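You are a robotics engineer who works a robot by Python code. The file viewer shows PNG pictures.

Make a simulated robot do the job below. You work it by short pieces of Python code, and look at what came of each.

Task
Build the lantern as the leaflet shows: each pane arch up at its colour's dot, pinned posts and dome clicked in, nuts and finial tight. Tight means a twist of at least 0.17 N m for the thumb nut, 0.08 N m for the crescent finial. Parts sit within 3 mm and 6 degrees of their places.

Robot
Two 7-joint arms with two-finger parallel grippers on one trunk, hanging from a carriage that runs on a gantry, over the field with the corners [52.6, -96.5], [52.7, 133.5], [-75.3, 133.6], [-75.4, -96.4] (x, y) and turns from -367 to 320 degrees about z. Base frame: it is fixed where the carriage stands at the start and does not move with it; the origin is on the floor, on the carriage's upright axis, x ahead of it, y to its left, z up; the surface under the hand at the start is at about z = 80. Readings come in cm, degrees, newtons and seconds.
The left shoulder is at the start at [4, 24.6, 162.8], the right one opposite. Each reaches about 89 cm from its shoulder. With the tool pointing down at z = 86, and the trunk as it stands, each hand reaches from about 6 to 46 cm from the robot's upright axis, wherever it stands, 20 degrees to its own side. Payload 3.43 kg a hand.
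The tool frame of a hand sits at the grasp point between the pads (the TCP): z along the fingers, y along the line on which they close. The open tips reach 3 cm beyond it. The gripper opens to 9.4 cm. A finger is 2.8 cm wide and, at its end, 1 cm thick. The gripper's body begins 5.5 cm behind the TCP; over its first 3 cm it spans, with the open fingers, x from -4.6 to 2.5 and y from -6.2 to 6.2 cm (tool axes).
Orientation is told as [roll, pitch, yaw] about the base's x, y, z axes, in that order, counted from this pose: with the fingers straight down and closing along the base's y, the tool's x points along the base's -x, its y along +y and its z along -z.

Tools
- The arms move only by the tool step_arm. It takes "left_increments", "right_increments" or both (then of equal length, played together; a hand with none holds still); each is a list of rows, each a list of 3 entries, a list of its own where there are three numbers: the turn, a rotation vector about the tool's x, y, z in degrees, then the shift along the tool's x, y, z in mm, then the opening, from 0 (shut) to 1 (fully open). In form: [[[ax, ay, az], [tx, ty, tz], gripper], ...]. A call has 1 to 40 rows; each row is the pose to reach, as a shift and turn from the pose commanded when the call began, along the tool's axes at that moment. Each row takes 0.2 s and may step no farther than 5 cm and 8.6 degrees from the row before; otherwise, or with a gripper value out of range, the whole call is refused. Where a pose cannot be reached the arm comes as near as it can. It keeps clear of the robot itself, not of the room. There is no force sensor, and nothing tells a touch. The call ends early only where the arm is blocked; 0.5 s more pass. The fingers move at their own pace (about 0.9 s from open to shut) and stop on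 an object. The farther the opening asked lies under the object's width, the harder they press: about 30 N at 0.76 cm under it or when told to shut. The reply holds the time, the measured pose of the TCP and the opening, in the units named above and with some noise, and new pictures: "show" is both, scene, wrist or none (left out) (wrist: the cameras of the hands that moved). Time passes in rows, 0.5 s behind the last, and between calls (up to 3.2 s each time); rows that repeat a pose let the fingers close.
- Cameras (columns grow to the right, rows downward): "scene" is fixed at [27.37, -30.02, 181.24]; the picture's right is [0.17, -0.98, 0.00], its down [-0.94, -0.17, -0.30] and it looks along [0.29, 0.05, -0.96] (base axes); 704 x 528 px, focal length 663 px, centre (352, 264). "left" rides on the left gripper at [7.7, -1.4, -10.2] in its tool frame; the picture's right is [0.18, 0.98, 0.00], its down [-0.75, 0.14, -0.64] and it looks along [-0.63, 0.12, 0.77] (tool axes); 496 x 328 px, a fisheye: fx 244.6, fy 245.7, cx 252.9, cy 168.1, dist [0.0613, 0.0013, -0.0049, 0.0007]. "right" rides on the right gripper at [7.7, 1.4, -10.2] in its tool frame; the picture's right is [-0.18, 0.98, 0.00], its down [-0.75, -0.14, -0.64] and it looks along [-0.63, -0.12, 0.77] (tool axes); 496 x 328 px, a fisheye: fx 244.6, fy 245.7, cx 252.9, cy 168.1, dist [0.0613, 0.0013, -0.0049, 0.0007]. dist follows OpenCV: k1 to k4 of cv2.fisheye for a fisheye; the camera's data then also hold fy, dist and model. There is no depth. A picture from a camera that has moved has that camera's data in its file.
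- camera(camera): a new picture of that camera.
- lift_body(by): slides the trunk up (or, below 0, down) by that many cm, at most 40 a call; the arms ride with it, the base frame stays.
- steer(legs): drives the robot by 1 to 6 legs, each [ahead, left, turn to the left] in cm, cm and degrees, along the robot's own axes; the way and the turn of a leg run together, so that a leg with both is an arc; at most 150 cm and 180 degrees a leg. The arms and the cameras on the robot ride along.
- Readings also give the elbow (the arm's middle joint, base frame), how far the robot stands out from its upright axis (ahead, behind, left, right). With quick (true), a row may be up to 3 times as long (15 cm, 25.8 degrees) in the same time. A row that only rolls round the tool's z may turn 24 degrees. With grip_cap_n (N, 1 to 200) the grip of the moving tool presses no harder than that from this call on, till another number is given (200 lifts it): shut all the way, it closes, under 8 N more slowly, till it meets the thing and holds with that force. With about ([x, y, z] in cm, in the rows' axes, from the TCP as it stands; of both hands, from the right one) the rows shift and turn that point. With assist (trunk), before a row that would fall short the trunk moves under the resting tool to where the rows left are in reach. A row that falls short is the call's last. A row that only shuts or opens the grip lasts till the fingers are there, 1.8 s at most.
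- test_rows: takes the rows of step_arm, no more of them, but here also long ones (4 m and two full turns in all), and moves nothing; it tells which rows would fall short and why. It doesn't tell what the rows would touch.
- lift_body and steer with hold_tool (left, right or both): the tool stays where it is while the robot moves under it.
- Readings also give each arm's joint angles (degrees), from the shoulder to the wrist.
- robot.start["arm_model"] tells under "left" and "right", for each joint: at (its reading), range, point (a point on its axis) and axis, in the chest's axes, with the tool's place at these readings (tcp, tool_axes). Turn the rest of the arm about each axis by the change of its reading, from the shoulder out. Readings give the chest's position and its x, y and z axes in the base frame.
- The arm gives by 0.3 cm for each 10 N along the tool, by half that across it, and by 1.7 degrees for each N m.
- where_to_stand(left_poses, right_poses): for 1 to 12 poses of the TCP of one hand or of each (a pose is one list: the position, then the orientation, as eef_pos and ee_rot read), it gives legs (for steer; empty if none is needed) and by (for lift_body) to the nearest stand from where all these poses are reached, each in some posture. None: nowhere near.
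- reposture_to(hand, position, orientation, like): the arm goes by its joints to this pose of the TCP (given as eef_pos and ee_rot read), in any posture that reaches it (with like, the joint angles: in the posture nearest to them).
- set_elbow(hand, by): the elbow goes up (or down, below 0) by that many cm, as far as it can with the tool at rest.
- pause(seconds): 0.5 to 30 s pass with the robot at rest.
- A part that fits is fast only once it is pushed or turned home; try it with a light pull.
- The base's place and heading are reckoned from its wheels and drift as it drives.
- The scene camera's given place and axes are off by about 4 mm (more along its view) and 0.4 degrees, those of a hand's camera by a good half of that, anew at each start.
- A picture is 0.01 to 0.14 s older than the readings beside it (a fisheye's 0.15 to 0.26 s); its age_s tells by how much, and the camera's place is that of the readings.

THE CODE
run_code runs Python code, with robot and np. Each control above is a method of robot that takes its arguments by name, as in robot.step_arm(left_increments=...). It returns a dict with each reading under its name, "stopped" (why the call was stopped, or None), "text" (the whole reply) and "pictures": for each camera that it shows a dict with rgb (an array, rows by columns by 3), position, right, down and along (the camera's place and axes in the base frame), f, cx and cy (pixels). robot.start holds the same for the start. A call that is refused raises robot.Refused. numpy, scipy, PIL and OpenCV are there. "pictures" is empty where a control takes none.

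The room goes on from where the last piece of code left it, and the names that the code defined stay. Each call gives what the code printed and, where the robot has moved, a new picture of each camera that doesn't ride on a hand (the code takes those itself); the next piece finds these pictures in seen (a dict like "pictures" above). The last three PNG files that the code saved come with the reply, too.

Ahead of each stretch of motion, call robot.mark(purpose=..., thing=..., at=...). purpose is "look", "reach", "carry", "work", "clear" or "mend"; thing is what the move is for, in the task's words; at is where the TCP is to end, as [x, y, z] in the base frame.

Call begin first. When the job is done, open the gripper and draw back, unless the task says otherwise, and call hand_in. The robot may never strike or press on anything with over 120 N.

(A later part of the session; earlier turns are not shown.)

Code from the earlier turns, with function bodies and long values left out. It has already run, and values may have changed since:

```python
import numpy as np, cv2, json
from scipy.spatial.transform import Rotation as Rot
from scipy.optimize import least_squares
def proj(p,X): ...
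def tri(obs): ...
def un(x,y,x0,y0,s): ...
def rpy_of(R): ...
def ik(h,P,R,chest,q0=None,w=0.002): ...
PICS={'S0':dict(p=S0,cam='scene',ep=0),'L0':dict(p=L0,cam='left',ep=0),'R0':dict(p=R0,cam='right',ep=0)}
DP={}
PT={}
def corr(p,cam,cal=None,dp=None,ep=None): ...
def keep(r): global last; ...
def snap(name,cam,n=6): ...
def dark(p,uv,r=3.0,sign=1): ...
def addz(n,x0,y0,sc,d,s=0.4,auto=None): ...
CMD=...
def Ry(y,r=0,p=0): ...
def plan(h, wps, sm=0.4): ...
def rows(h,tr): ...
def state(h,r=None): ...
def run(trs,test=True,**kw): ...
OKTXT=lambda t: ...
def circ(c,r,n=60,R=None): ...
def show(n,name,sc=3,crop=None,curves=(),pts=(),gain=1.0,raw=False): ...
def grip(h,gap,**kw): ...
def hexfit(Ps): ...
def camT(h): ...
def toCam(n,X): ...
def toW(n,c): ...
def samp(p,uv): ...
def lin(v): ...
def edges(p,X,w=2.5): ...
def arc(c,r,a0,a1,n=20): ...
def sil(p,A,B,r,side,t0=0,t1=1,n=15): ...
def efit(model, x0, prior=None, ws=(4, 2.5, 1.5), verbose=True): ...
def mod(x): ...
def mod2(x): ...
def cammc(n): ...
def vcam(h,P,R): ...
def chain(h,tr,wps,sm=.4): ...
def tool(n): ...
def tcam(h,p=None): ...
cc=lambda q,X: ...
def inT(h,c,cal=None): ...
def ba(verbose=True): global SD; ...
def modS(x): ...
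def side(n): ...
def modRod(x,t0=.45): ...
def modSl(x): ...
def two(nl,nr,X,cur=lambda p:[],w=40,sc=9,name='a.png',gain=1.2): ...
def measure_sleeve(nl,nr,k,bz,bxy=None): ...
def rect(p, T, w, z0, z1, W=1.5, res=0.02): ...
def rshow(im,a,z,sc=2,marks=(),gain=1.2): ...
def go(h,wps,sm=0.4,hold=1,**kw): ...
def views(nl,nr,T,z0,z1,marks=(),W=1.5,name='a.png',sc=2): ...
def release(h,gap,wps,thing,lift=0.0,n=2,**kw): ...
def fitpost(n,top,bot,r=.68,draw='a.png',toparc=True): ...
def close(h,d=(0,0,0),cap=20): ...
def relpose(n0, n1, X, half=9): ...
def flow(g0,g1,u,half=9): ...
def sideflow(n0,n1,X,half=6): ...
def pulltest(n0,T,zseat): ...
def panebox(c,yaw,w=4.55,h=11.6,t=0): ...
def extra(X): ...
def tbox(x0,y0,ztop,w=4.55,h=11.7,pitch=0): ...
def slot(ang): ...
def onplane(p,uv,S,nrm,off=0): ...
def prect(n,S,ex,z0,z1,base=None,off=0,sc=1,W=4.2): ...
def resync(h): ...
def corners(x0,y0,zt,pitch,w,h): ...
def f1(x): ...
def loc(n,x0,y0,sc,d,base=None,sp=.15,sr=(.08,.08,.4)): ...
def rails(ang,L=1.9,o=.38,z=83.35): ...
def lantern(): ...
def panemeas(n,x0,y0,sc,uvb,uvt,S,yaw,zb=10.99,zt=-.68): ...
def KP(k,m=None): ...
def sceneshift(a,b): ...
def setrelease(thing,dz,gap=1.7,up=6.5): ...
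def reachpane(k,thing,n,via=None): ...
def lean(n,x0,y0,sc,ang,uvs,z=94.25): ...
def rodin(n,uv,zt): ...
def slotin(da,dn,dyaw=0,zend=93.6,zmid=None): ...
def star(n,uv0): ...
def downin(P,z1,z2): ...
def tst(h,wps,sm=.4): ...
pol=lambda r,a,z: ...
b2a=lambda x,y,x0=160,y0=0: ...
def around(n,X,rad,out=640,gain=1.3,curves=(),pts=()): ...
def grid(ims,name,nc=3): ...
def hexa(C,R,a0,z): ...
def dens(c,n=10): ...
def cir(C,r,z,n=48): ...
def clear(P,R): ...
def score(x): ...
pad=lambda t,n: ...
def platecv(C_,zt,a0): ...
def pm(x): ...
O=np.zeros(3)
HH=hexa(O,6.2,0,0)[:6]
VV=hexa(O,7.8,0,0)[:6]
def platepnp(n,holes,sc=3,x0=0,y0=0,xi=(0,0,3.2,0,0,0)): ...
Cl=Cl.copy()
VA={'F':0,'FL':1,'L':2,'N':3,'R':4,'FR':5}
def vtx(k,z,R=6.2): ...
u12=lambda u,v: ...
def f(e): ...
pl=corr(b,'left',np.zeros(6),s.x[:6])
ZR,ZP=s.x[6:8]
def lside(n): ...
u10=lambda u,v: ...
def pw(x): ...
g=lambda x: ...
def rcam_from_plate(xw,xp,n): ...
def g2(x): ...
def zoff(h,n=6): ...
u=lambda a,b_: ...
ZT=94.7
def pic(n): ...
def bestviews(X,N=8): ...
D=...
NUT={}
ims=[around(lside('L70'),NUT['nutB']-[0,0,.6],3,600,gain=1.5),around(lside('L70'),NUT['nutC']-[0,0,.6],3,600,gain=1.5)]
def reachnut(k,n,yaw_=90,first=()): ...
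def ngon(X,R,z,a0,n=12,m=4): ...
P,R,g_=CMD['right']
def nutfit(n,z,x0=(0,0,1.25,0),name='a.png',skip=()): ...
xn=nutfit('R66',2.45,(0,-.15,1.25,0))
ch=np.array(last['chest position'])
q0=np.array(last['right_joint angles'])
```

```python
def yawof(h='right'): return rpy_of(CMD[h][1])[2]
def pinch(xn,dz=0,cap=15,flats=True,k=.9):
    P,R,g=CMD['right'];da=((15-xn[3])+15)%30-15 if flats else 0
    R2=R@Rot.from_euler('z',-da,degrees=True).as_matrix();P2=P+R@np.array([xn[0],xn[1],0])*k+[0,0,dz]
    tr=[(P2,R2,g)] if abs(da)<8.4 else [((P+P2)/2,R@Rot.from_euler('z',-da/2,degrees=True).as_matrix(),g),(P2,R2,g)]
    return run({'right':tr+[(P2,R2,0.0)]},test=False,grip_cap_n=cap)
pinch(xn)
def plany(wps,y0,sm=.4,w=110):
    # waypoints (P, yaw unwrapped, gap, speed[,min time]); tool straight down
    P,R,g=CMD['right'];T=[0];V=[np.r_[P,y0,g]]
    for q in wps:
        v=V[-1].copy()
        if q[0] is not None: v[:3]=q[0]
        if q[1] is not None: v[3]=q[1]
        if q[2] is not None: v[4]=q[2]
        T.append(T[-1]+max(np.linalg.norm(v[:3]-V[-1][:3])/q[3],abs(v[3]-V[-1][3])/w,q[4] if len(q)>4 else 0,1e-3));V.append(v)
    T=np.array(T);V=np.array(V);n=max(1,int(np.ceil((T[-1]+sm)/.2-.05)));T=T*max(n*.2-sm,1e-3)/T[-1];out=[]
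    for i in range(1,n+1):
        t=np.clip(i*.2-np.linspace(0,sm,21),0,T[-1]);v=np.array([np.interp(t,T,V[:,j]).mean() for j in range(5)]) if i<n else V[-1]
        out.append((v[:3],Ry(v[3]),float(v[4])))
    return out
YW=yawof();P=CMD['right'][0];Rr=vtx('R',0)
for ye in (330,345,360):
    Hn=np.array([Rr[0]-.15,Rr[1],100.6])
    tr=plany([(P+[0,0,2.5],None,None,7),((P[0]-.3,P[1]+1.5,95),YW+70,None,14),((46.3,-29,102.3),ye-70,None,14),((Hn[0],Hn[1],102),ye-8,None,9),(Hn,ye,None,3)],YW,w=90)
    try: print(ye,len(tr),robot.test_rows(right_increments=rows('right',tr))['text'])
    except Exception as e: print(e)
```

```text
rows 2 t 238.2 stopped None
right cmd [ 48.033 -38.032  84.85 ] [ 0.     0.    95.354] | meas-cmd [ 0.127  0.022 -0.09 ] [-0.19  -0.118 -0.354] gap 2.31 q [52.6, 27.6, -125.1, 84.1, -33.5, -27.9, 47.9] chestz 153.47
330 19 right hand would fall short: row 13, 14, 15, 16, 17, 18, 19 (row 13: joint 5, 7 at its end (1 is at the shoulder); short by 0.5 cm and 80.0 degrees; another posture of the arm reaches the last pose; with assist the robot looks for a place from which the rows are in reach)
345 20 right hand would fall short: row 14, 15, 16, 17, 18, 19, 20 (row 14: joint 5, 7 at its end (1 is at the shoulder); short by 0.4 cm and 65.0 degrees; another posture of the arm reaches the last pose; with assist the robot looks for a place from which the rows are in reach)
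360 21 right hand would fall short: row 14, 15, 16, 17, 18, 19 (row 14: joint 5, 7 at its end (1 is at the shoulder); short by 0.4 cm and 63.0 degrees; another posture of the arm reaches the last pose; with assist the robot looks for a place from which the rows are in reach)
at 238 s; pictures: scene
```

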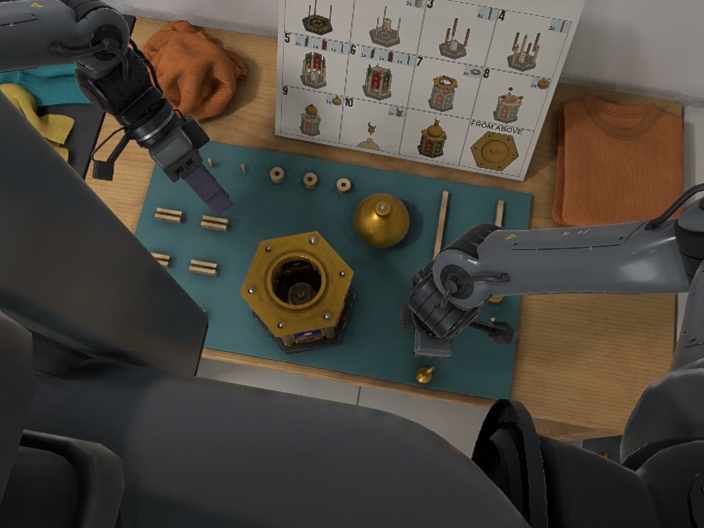

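```python
def rows(h,tr):
    P,R,g=CMD[h];out=[];prev=np.zeros(3)
    for p,r,gg in tr:
        v=np.degrees(Rot.from_matrix(R.T@r).as_rotvec());a=np.linalg.norm(v)
        ax=v/a if a>1e-6 else (prev/np.linalg.norm(prev) if np.linalg.norm(prev)>1e-6 else np.array([0,0,1.]))
        v=min([ax*(a+360*k) for k in(-2,-1,0,1)],key=lambda c:np.linalg.norm(c-prev));prev=v
        out.append([v.tolist(),(10*R.T@(p-P)).tolist(),float(np.clip(gg/9.4,0,1))])
    return out
for ye in (330,345,360):
    tr=plany([(P+[0,0,2.5],None,None,7),((P[0]-.3,P[1]+1.5,95),YW+70,None,14),((46.3,-29,102.3),ye-70,None,14),((Hn[0],Hn[1],102),ye-8,None,9),(Hn,ye,None,3)],YW,w=90)
    try: print(ye,len(tr),robot.test_rows(right_increments=rows('right',tr))['text'])
    except Exception as e: print(e)
print(np.round([r[0][2] for r in rows('right',tr)]))
```

```text
330 19 every row is in reach
345 20 every row is in reach
360 21 every row is in reach
[   0.   -0.   -6.  -20.  -37.  -55.  -72.  -90. -107. -125. -142. -159. -177. -194. -212. -229. -246. -257. -261. -264. -265.]
at 238 s; pictures: scene
```

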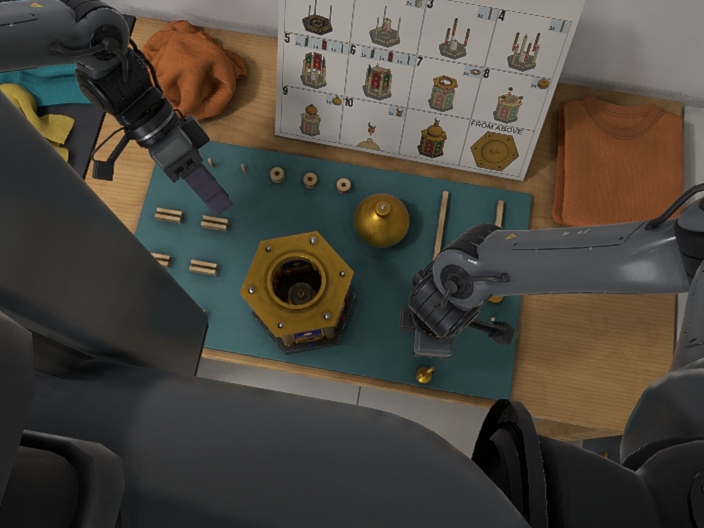

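```python
Lr=vtx('L',0);ye=345;Hn=np.array([Lr[0]-.18,Lr[1]+.02,100.6])
robot.mark(purpose='carry',thing='thumb nut',at=[Lr[0],Lr[1],99.6])
tr=plany([(P+[0,0,2.5],None,None,7),((P[0]-.2,P[1]+1.5,95),YW+60,None,14),((47.4,-29,102.3),ye-125,None,15),((Hn[0],Hn[1]-1,102),ye-8,None,15),(Hn,ye,None,3)],YW,w=95)
run({'right':tr+[tr[-1]]*2},quick=True);YW=ye
snap('L75','left',12);snap('R67','right',12)
xn=nutfit('R67',2.45,(0,0,1.25,15));show('R67','b.png',4,(60,0,430,220),gain=1.3);show('L75','c.png',12,(85,5,165,75),gain=1.3)
```

```text
rows 22 t 242.9 stopped None
right cmd [ 47.17  -13.176 100.6  ] [  0.   0. -15.] | meas-cmd [ 0.39  -0.014 -0.22 ] [-0.123 -0.071 -0.1  ] gap 2.26 q [75.1, -11.0, -127.8, 91.0, -55.5, -15.2, -152.5] chestz 153.46
nut in tool [ 0.069 -0.072  1.259 -0.747] res 0.31
a.png crop [180, 60] scale 10
b.png crop [60, 0] scale 4
c.png crop [85, 5] scale 12
at 243 s; pictures: scene, a.png, b.png, c.png
```

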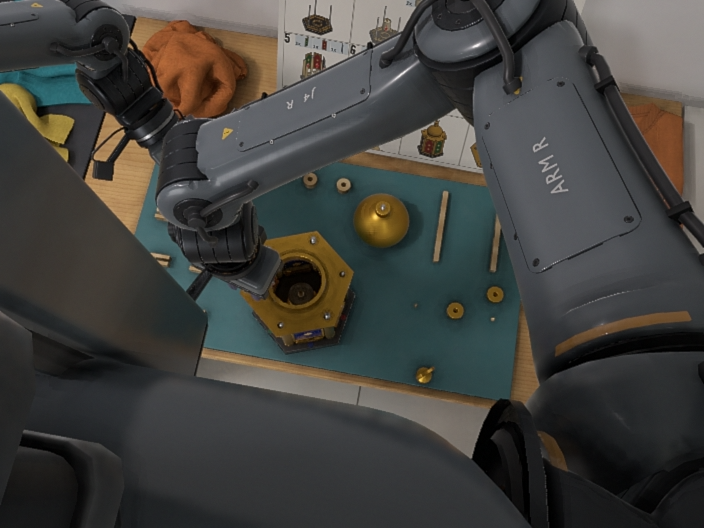

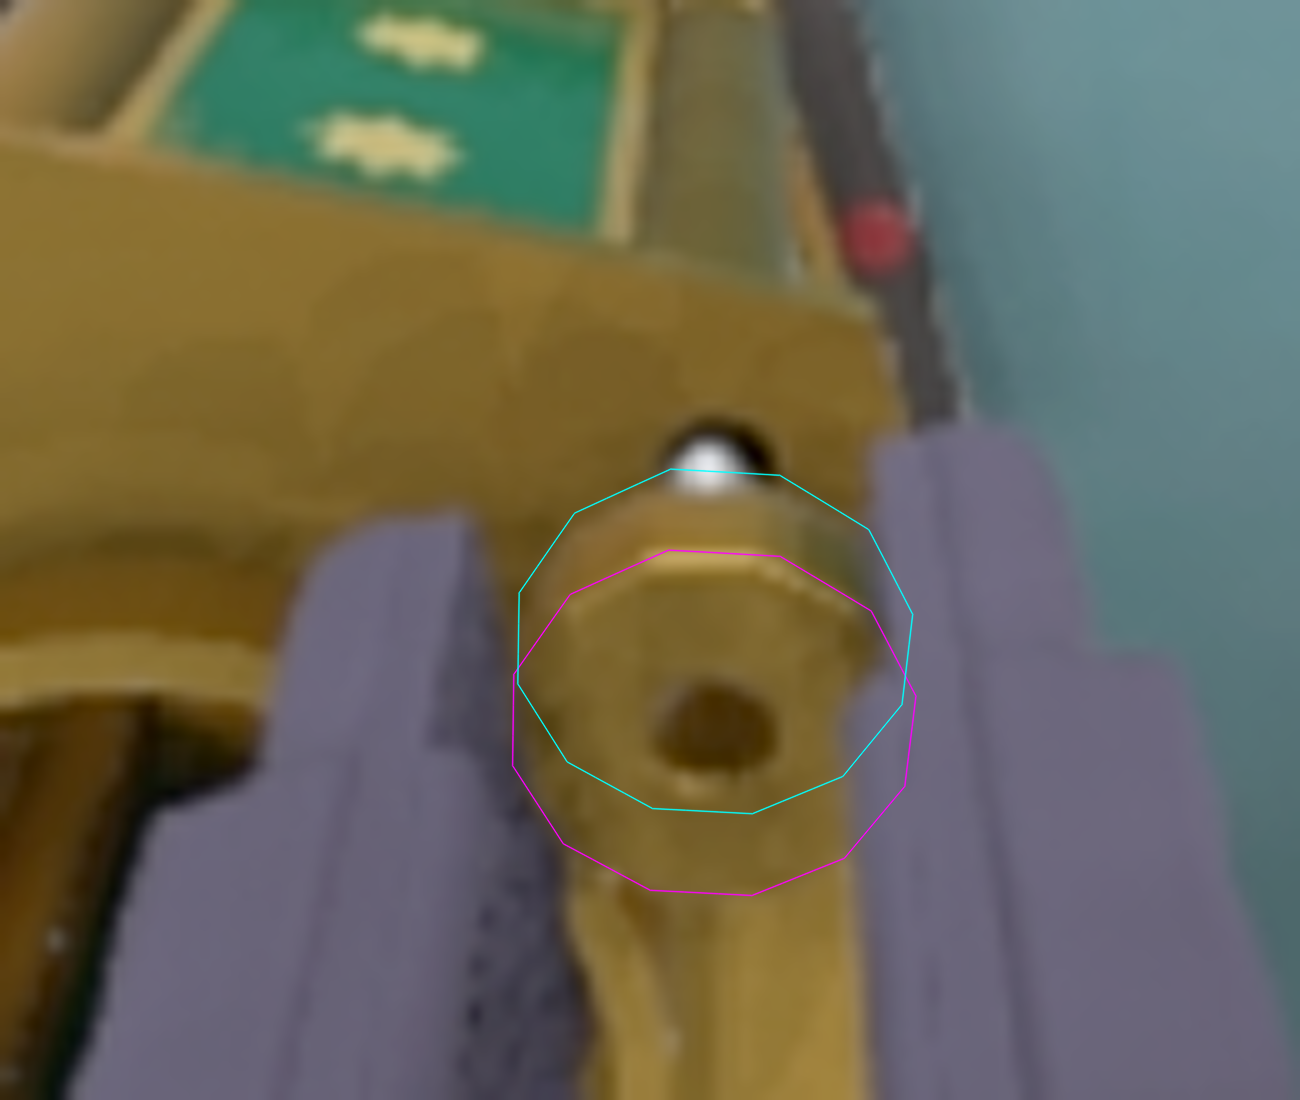

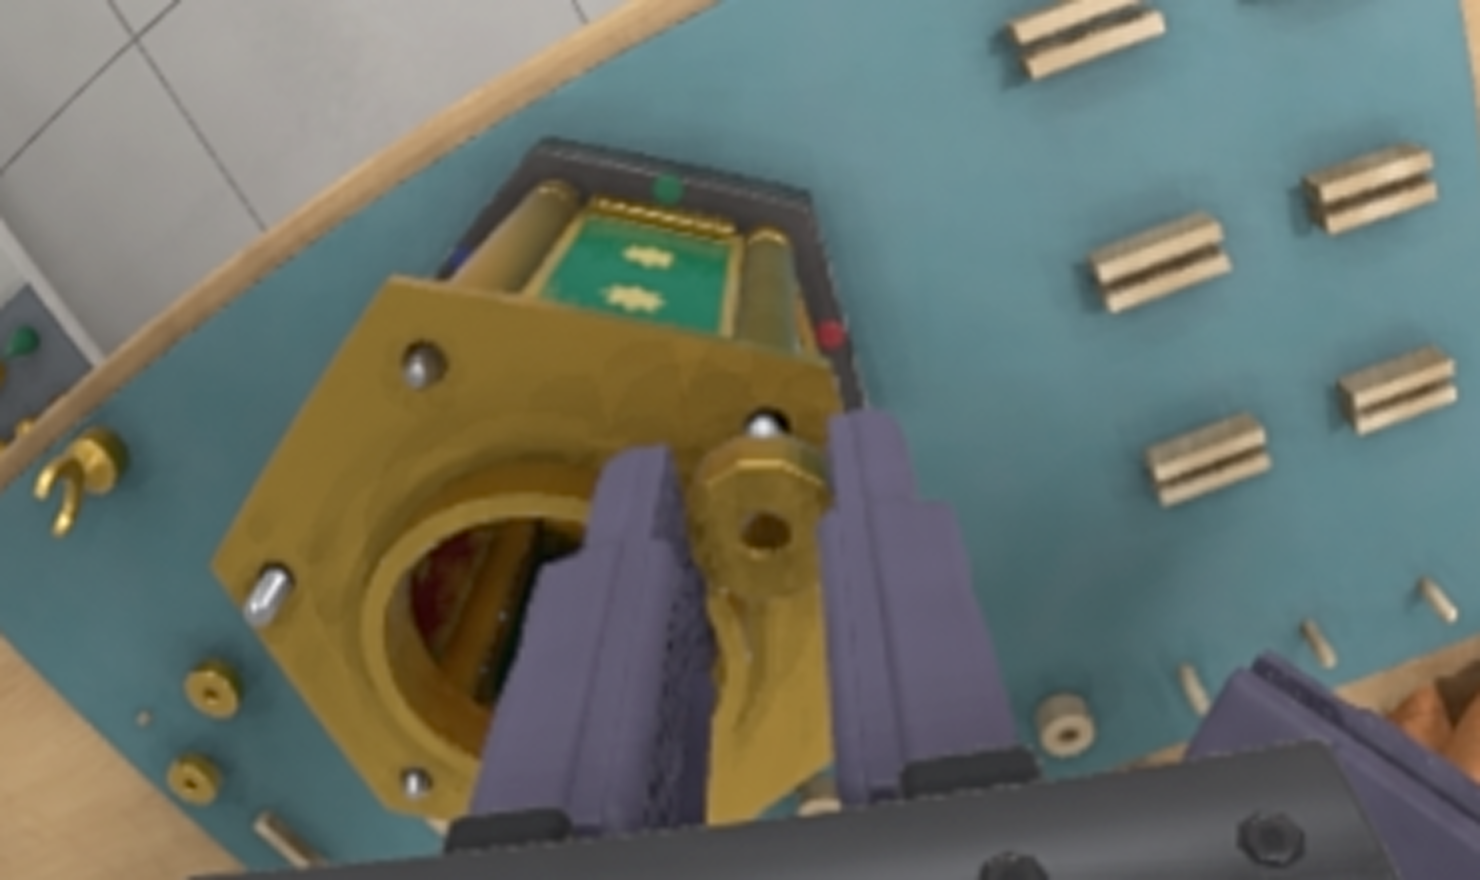

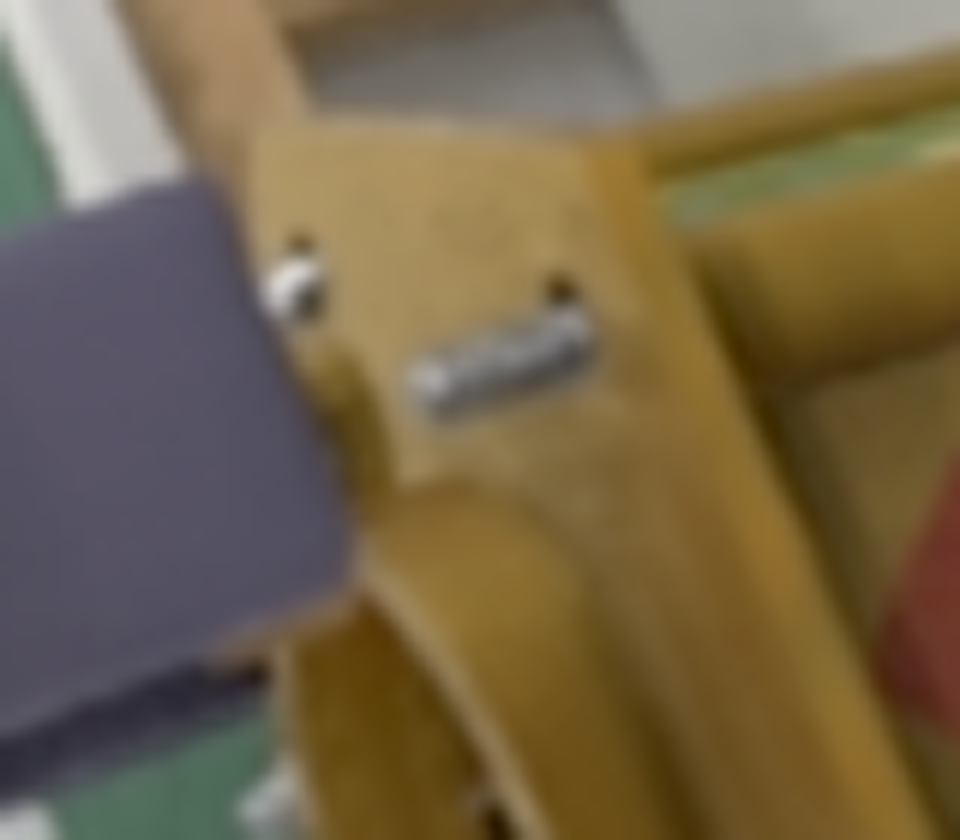

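```python
def locr(n,pts,poff=None,sp=.25,sr=(.15,.15,.7),verbose=True):
    # pts: list of (kind,key,uv); kinds: r rod tip, p pin tip, d dot (lantern); h hole, v vertex (plate, own offset)
    P=PICS[n];b=corr(P['p'],'right');fixed=poff is not None
    def X(kind,k,po):
        if kind=='r': return vtx(k,ZR)
        if kind=='p': return vtx(k,ZP)
        if kind=='d': return KP(('d',k))
        T=pw(np.r_[Cl[0]+po[0],Cl[1]+po[1],ZT,0,0,po[2]])[0];return T((HH if kind=='h' else VV)[VA[k]])
    def f(e):
        po=poff if fixed else e[6:9];q=corr(b,'right',np.zeros(6),e[:6])
        return np.r_[(proj(q,np.array([X(a,k,po) for a,k,u in pts]))-np.array([u for a,k,u in pts])).ravel()/.3,e[:3]/sp,e[3:6]/sr,e[6:9]/[.07,.07,.5]]
    s=least_squares(f,np.zeros(9),loss='soft_l1');DP[n]=s.x[:6]
    if verbose: print(n,'dp',s.x.round(3),'res',np.round(s.fun[:-9]*.3,1).reshape(-1,2).tolist())
    return s.x[6:9]
u4=lambda a,b_:un(a,b_,60,0,4);ua=lambda a,b_:un(a,b_,180,60,10)
pts=[('v','N',u4(390,281)),('v','R',u4(214,566)),('v','L',ua(872,318)),('h','L',ua(722,465)),('h','N',u4(425,362)),('p','N',u4(418,373)),('r','R',u4(259,611)),('h','FR',u4(417,780)),('p','FR',u4(411,787)),('d',141.5,u4(667,189)),('d',81.5,ua(877,237))]
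po_=locr('R67',pts);Pt,Rt_=tool('R67');print(Pt,rpy_of(Rt_));print('rod in tool',(vtx('L',ZR)-Pt)@Rt_)
Xn=onplane(tcam('right'),ua(717,727),np.zeros(3),np.array([0,0,1.]),2.45);print('nut in tool',Xn)
Nw=Pt+Rt_@Xn;print('nut top world',Nw-vtx('L',0))
show('R67','a.png',10,(130,30,300,170),[cir(vtx('L',0),.3,ZT),(cir(Cl+[po_[0],po_[1],0],3.9,ZT+1.18),1),(cir(Cl+[po_[0],po_[1],0],3.4,ZT+1.18),1),(cir(Nw,.4,Nw[2]),3),(ngon(Nw,1.22,Nw[2],YW+15),3),(ngon(Nw,1.27,Nw[2]-.9,YW+15),2)],gain=1.4)
show(lside('L75'),'c.png',16,(90,10,145,65),[cir(vtx('L',0),.3,ZR),cir(vtx('L',0),.3,ZT),(cir(Nw,1.27,Nw[2]-.9),1),(cir(Nw,.7,Nw[2]-1.5),3),(dens(np.array([[-1.4,2.25,0],[-1.4,2.25,3],[1.4,2.25,3],[1.4,2.25,0]])@Rt_.T+Pt),2)],gain=1.4)
```

```text
R67 dp [ 0.061 -0.12   0.128  0.159  0.18   0.825 -0.007  0.066  0.19 ] res [[-0.5, 0.3], [-0.2, -0.5], [0.2, -0.1], [-0.6, 0.3], [0.5, 0.1], [0.1, 0.0], [-0.6, -0.1], [0.6, -0.9], [0.4, 0.7], [0.2, -0.1], [-0.2, -0.1]]
[ 47.573 -13.181 100.45 ] [  0.109   0.113 -14.248]
rod in tool [ 0.203 -0.077  4.544]
nut in tool [ 0.084 -0.036  2.45 ]
nut top world [ 0.128  0.005 98.   ]
a.png crop [130, 30] scale 10
c.png crop [90, 10] scale 16
at 243 s; pictures: a.png, c.png
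```

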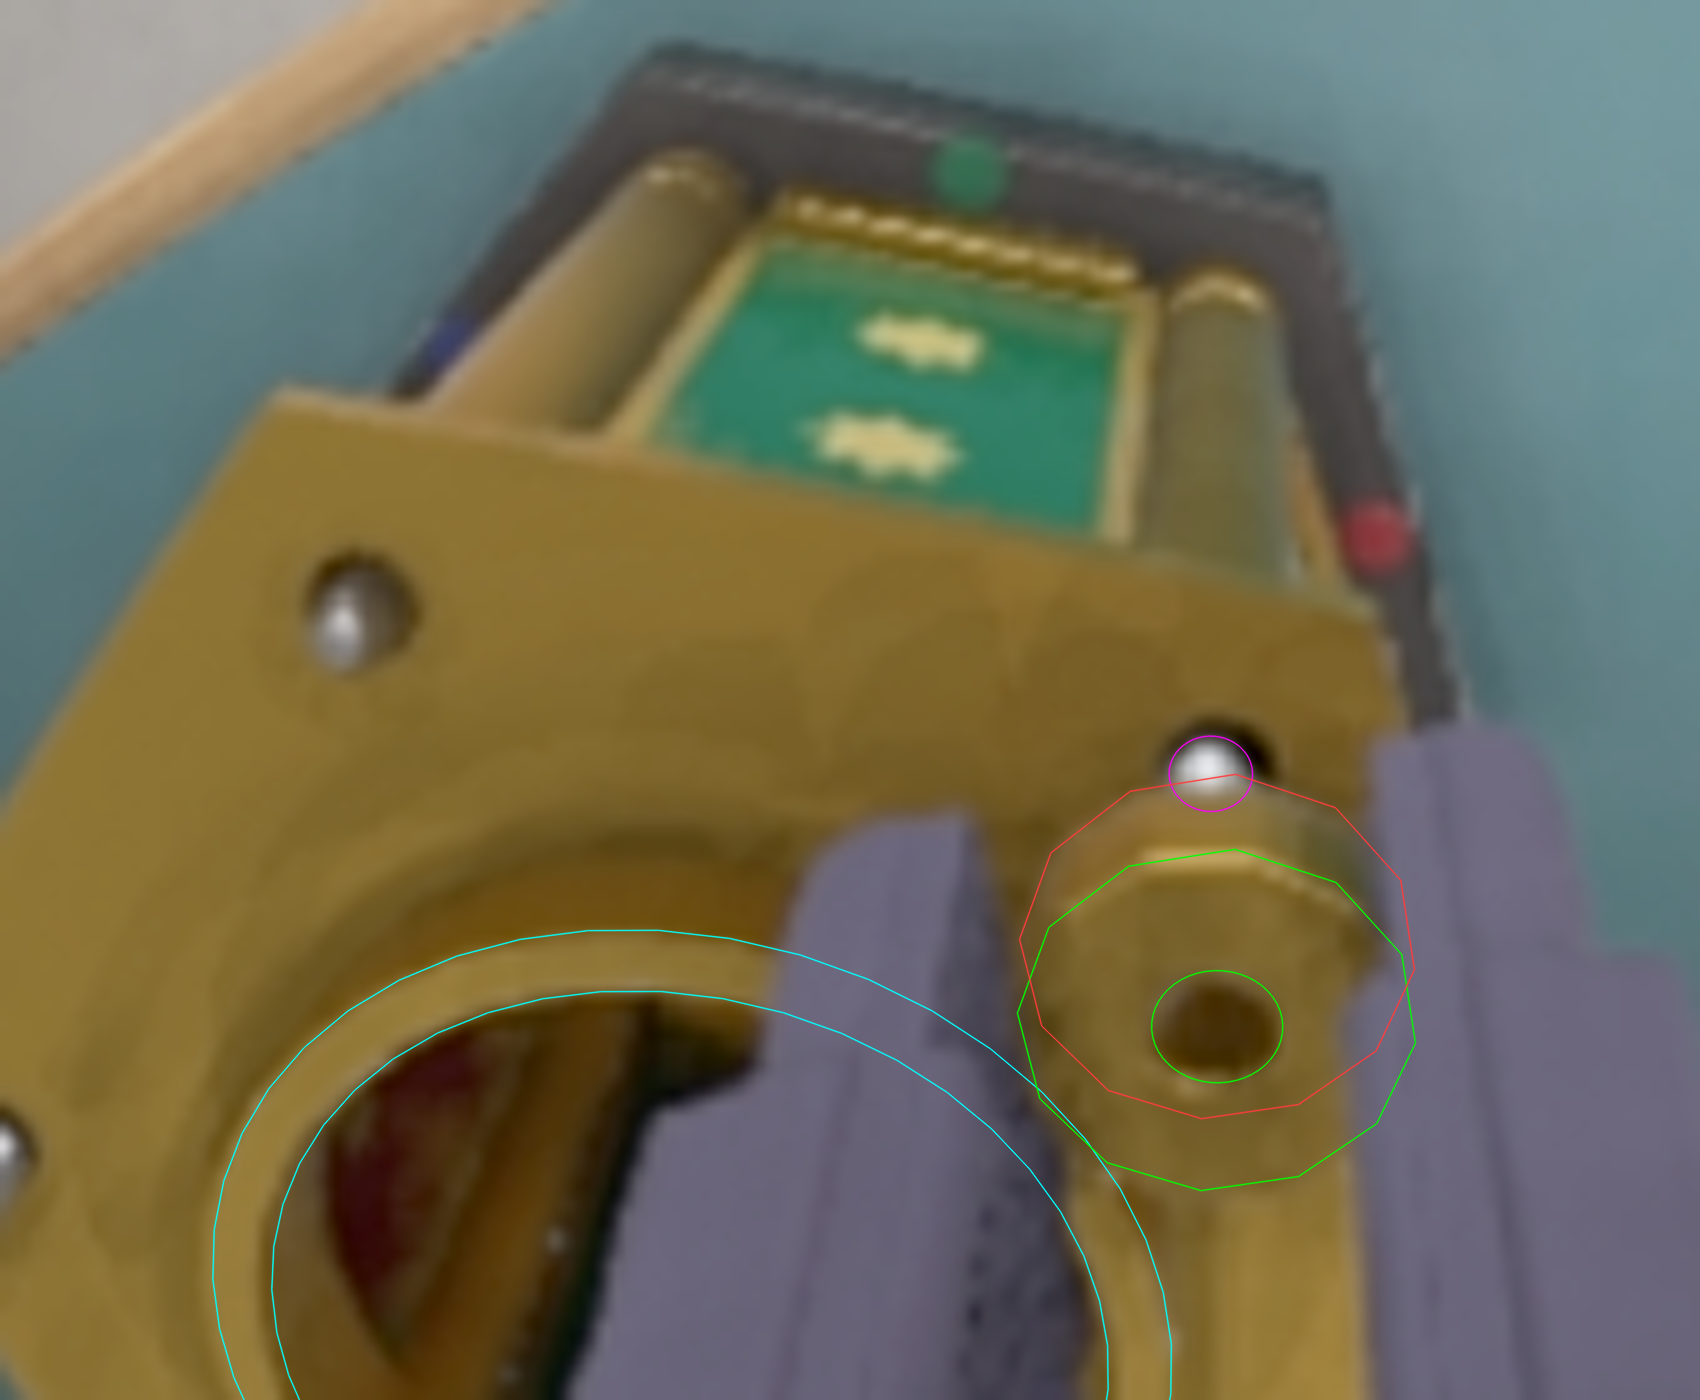

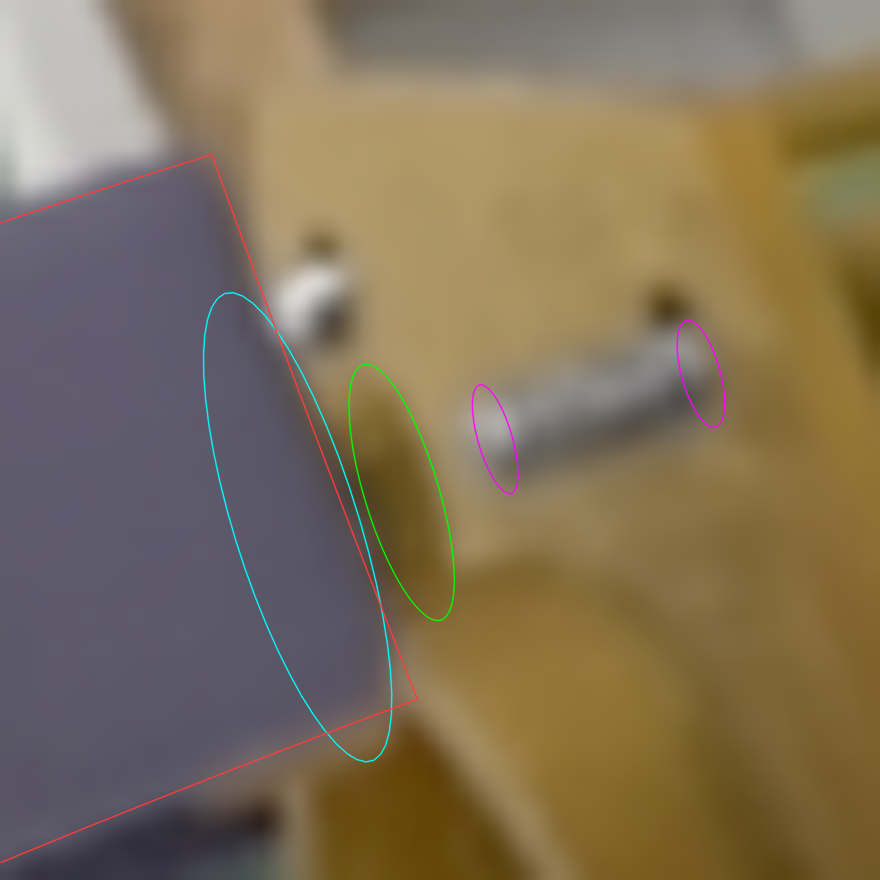

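```python
z0=zoff('right');print(z0)
P=CMD['right'][0].copy();P1=P+[-.12,0,-.35];P2=P+[-.12,0,-.9]
go('right',[(P1,None,None,1.2),(P2,None,None,1.0)],hold=1);print(zoff('right'))
snap('L76','left',12);snap('R68','right',12)
show('R68','a.png',10,(130,30,300,170),gain=1.4);show(lside('L76'),'c.png',16,(90,10,145,65),gain=1.4)
```

```text
[ 0.313 -0.003 -0.26 ]
rows 8 t 244.6 stopped None
right cmd [ 47.05  -13.176  99.7  ] [  0.   0. -15.] | meas-cmd [ 0.23  -0.064 -0.17 ] [-0.123 -0.071 -0.1  ] gap 2.26 q [74.1, -11.4, -128.6, 89.9, -54.7, -15.5, -153.0] chestz 153.46
[ 0.323  0.107 -0.29 ]
a.png crop [130, 30] scale 10
c.png crop [90, 10] scale 16
at 245 s; pictures: scene, a.png, c.png
```

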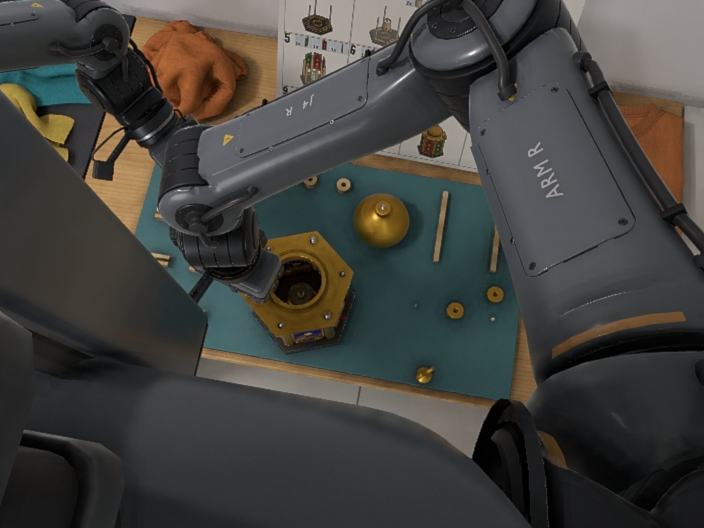

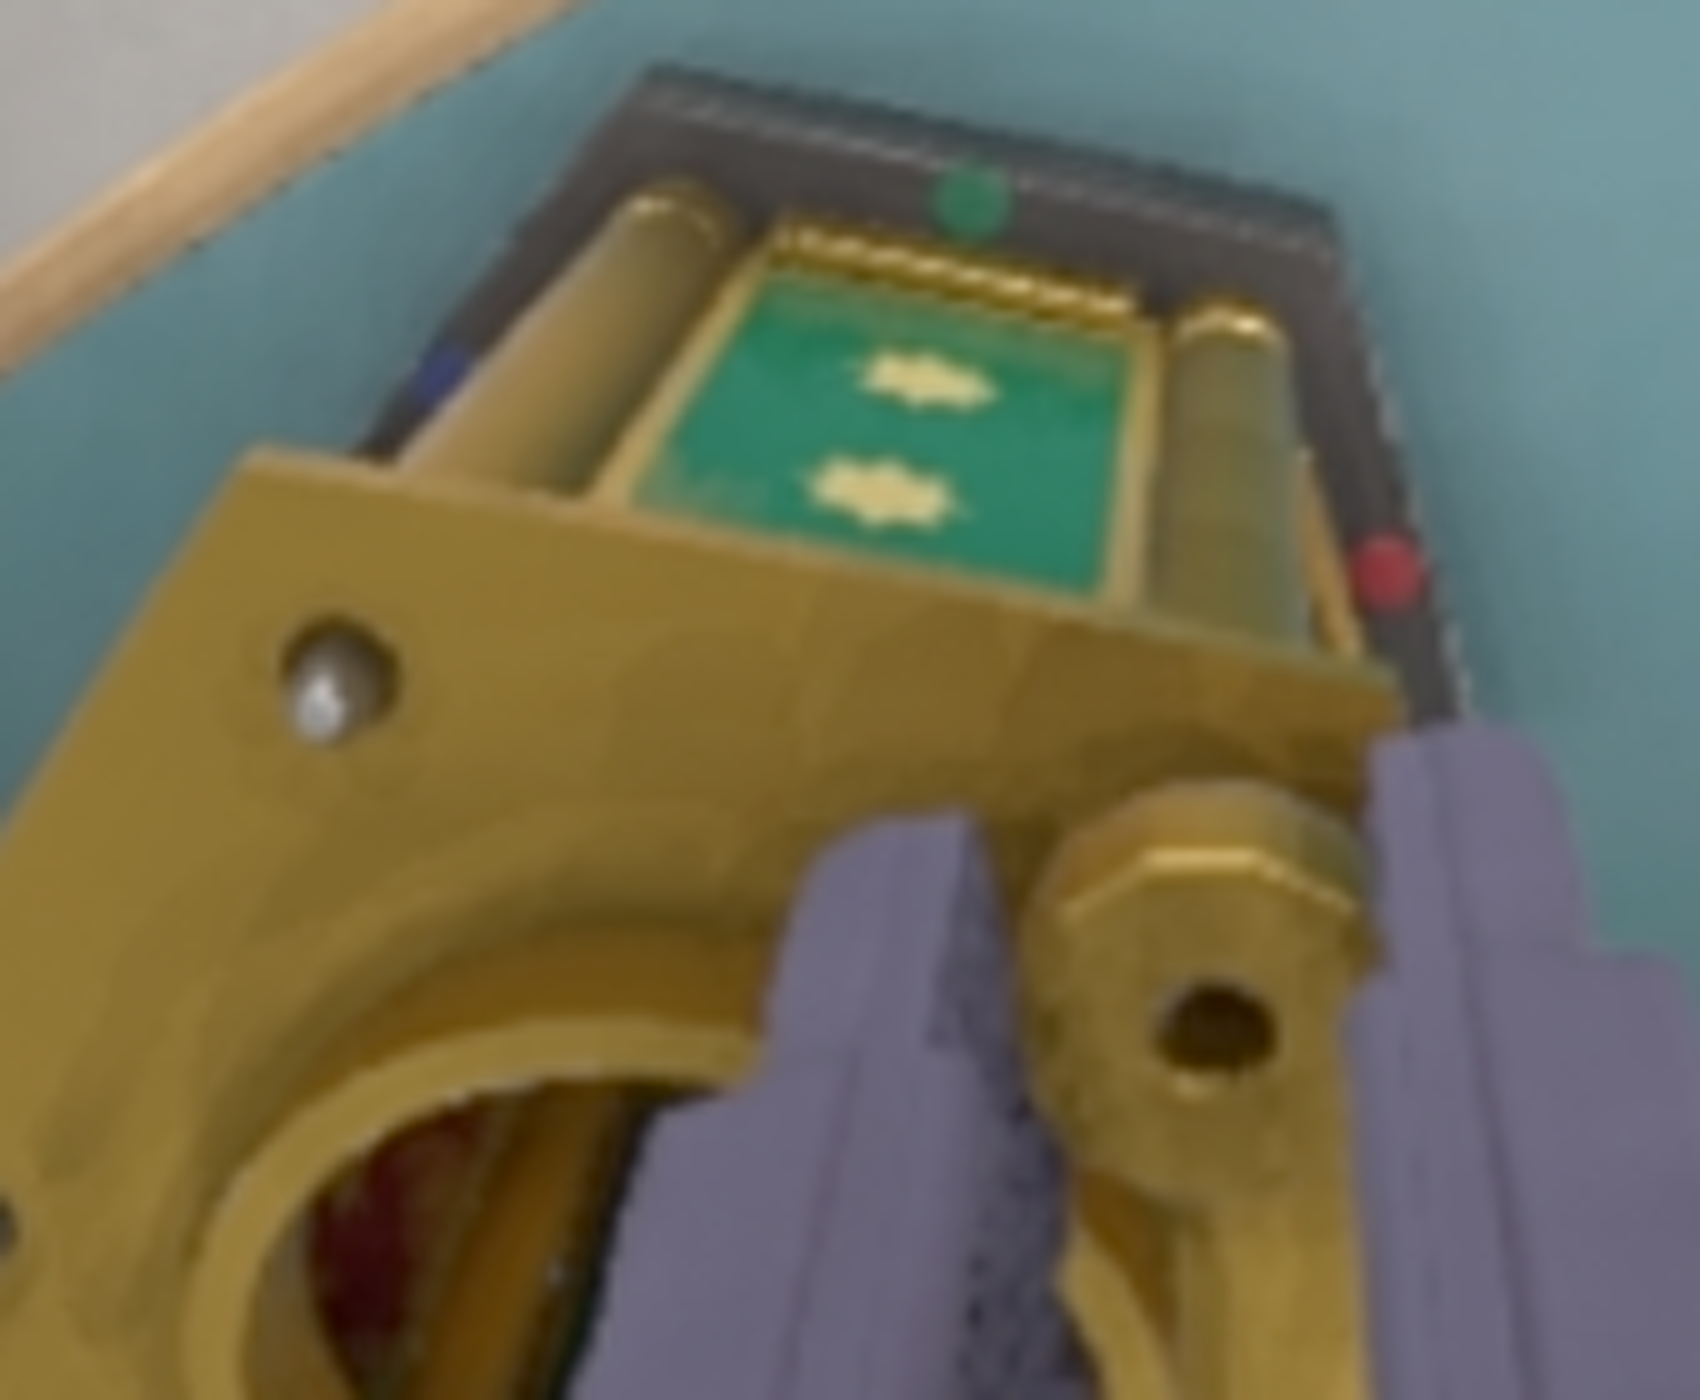

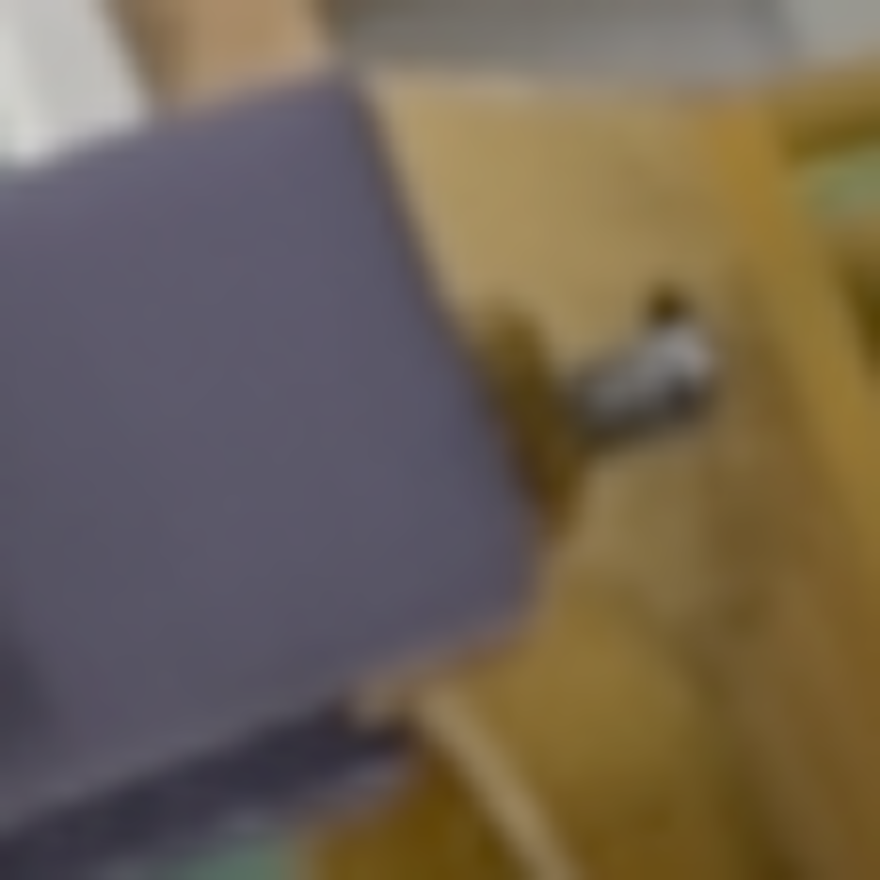

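```python
P=CMD['right'][0].copy()
go('right',[(P+[0,0,-.4],None,None,.9)],hold=1);print(zoff('right'))
snap('L77','left',12);snap('R69','right',12)
show('R69','a.png',10,(130,30,300,170),gain=1.4);show(lside('L77'),'c.png',16,(90,10,145,65),gain=1.4)
```

```text
rows 6 t 245.9 stopped None
right cmd [ 47.05  -13.176  99.3  ] [  0.   0. -15.] | meas-cmd [ 0.35   0.066 -0.18 ] [-0.052 -0.193 -0.1  ] gap 2.26 q [73.7, -11.5, -128.9, 89.4, -54.4, -15.8, -153.3] chestz 153.46
[ 0.253  0.107 -0.16 ]
a.png crop [130, 30] scale 10
c.png crop [90, 10] scale 16
at 246 s; pictures: scene, a.png, c.png
```

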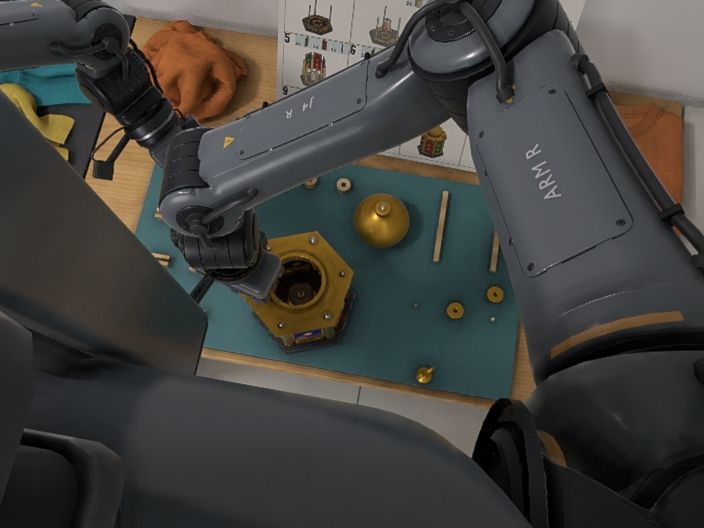

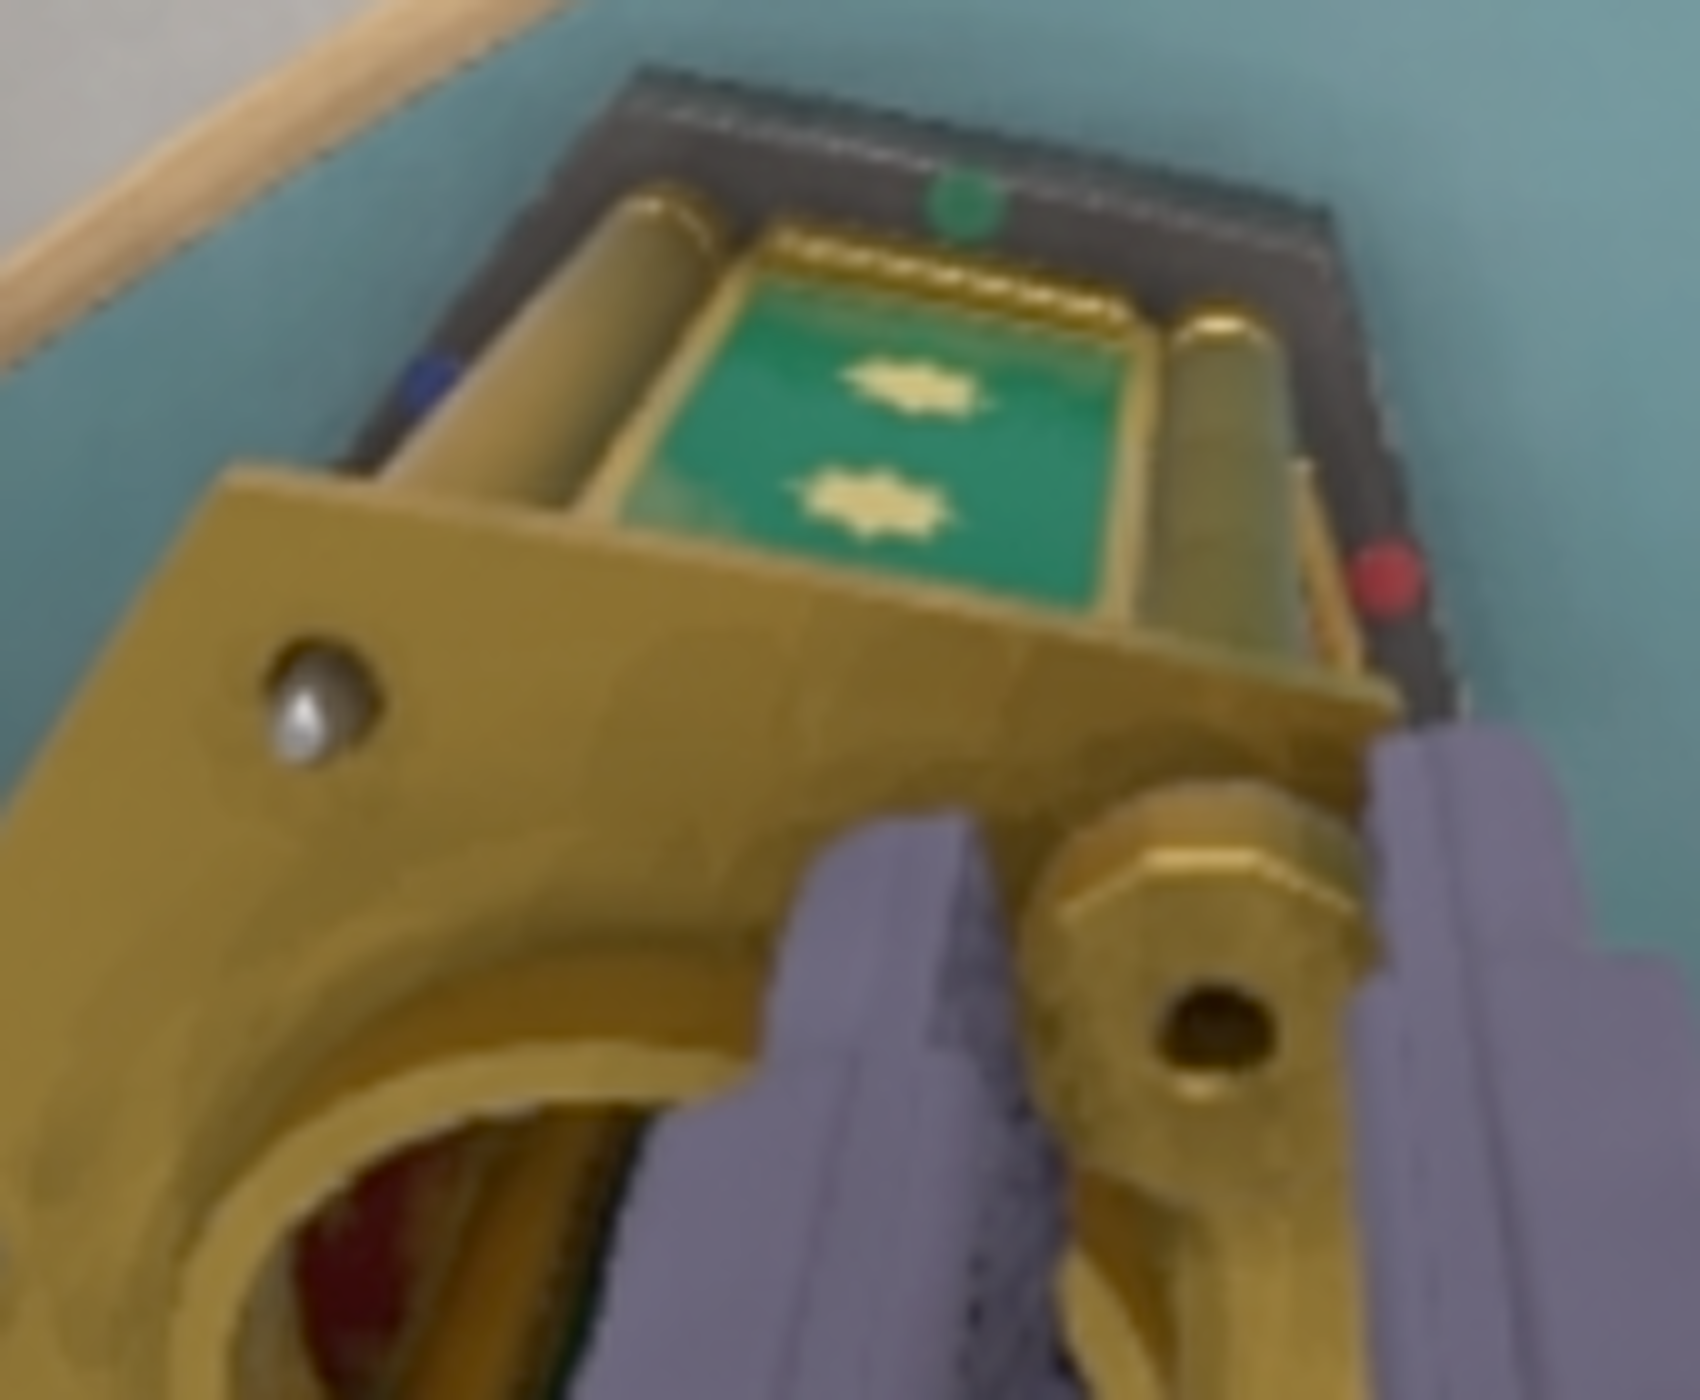

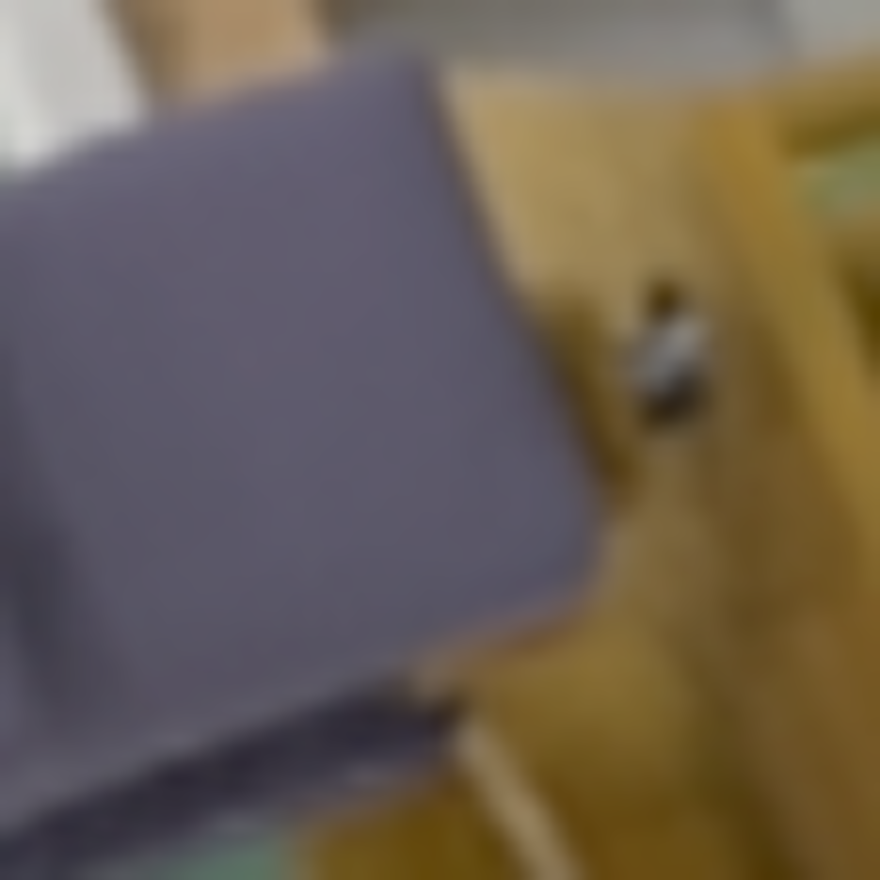

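```python
Xs=[vtx('N',ZT+.1),vtx('N',ZT,7.8),vtx('R',ZT+.5),KP(('d',141.5)),KP(('d',81.5)),vtx('FR',ZT+.1),vtx('R',ZT,7.8)]
pts=[('v','N',un(247,457,130,30,10)),('v','L',un(1390,683,130,30,10)),('h','N',un(339,675,130,30,10)),('d',141.5,un(972,201,130,30,10)),('d',81.5,un(1388,571,130,30,10))]
locr('R68',pts,po_);print(tool('R68')[0]-vtx('L',0))
d_,e_=relpose('R68','R69',Xs,7);print(d_,e_)
g0=PICS['L76']['p']['rgb'].astype(np.float32).mean(2);g1=PICS['L77']['p']['rgb'].astype(np.float32).mean(2)
Pt,Rt_=tool('R68')
for xt in([1.4,2.25,3],[1.4,3.2,.5],[-1.4,3.2,.5],[0,3,-5.3]):
    X=Pt+Rt_@np.array(xt);u_=proj(pl,X)[0];dz=proj(pl,X+[0,0,1])[0]-u_;fl=flow(g0,g1,u_,6);print(xt,u_.round(),fl@dz/(dz@dz))
show(lside('L77'),'c.png',6,(0,0,200,150),gain=1.4)
```

```text
R68 dp [ 0.03  -0.189  0.191  0.031  0.186  0.733  0.     0.     0.   ] res [[-0.6, 0.8], [0.0, 0.1], [0.6, -0.3], [0.0, -0.2], [-0.1, -0.1]]
[ 0.076  0.019 99.591]
[ 0.012  0.003 -0.34   0.035 -0.071 -0.058] 0.7833968025255444
[1.4, 2.25, 3] [113.  15.] -0.2575429267932378
[1.4, 3.2, 0.5] [82. 20.] 0.0018359960716118528
[-1.4, 3.2, 0.5] [96. 56.] -0.2650387938667185
[0, 3, -5.3] [ 9. 74.] -0.3420097605782629
c.png crop [0, 0] scale 6
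at 246 s; pictures: c.png
```

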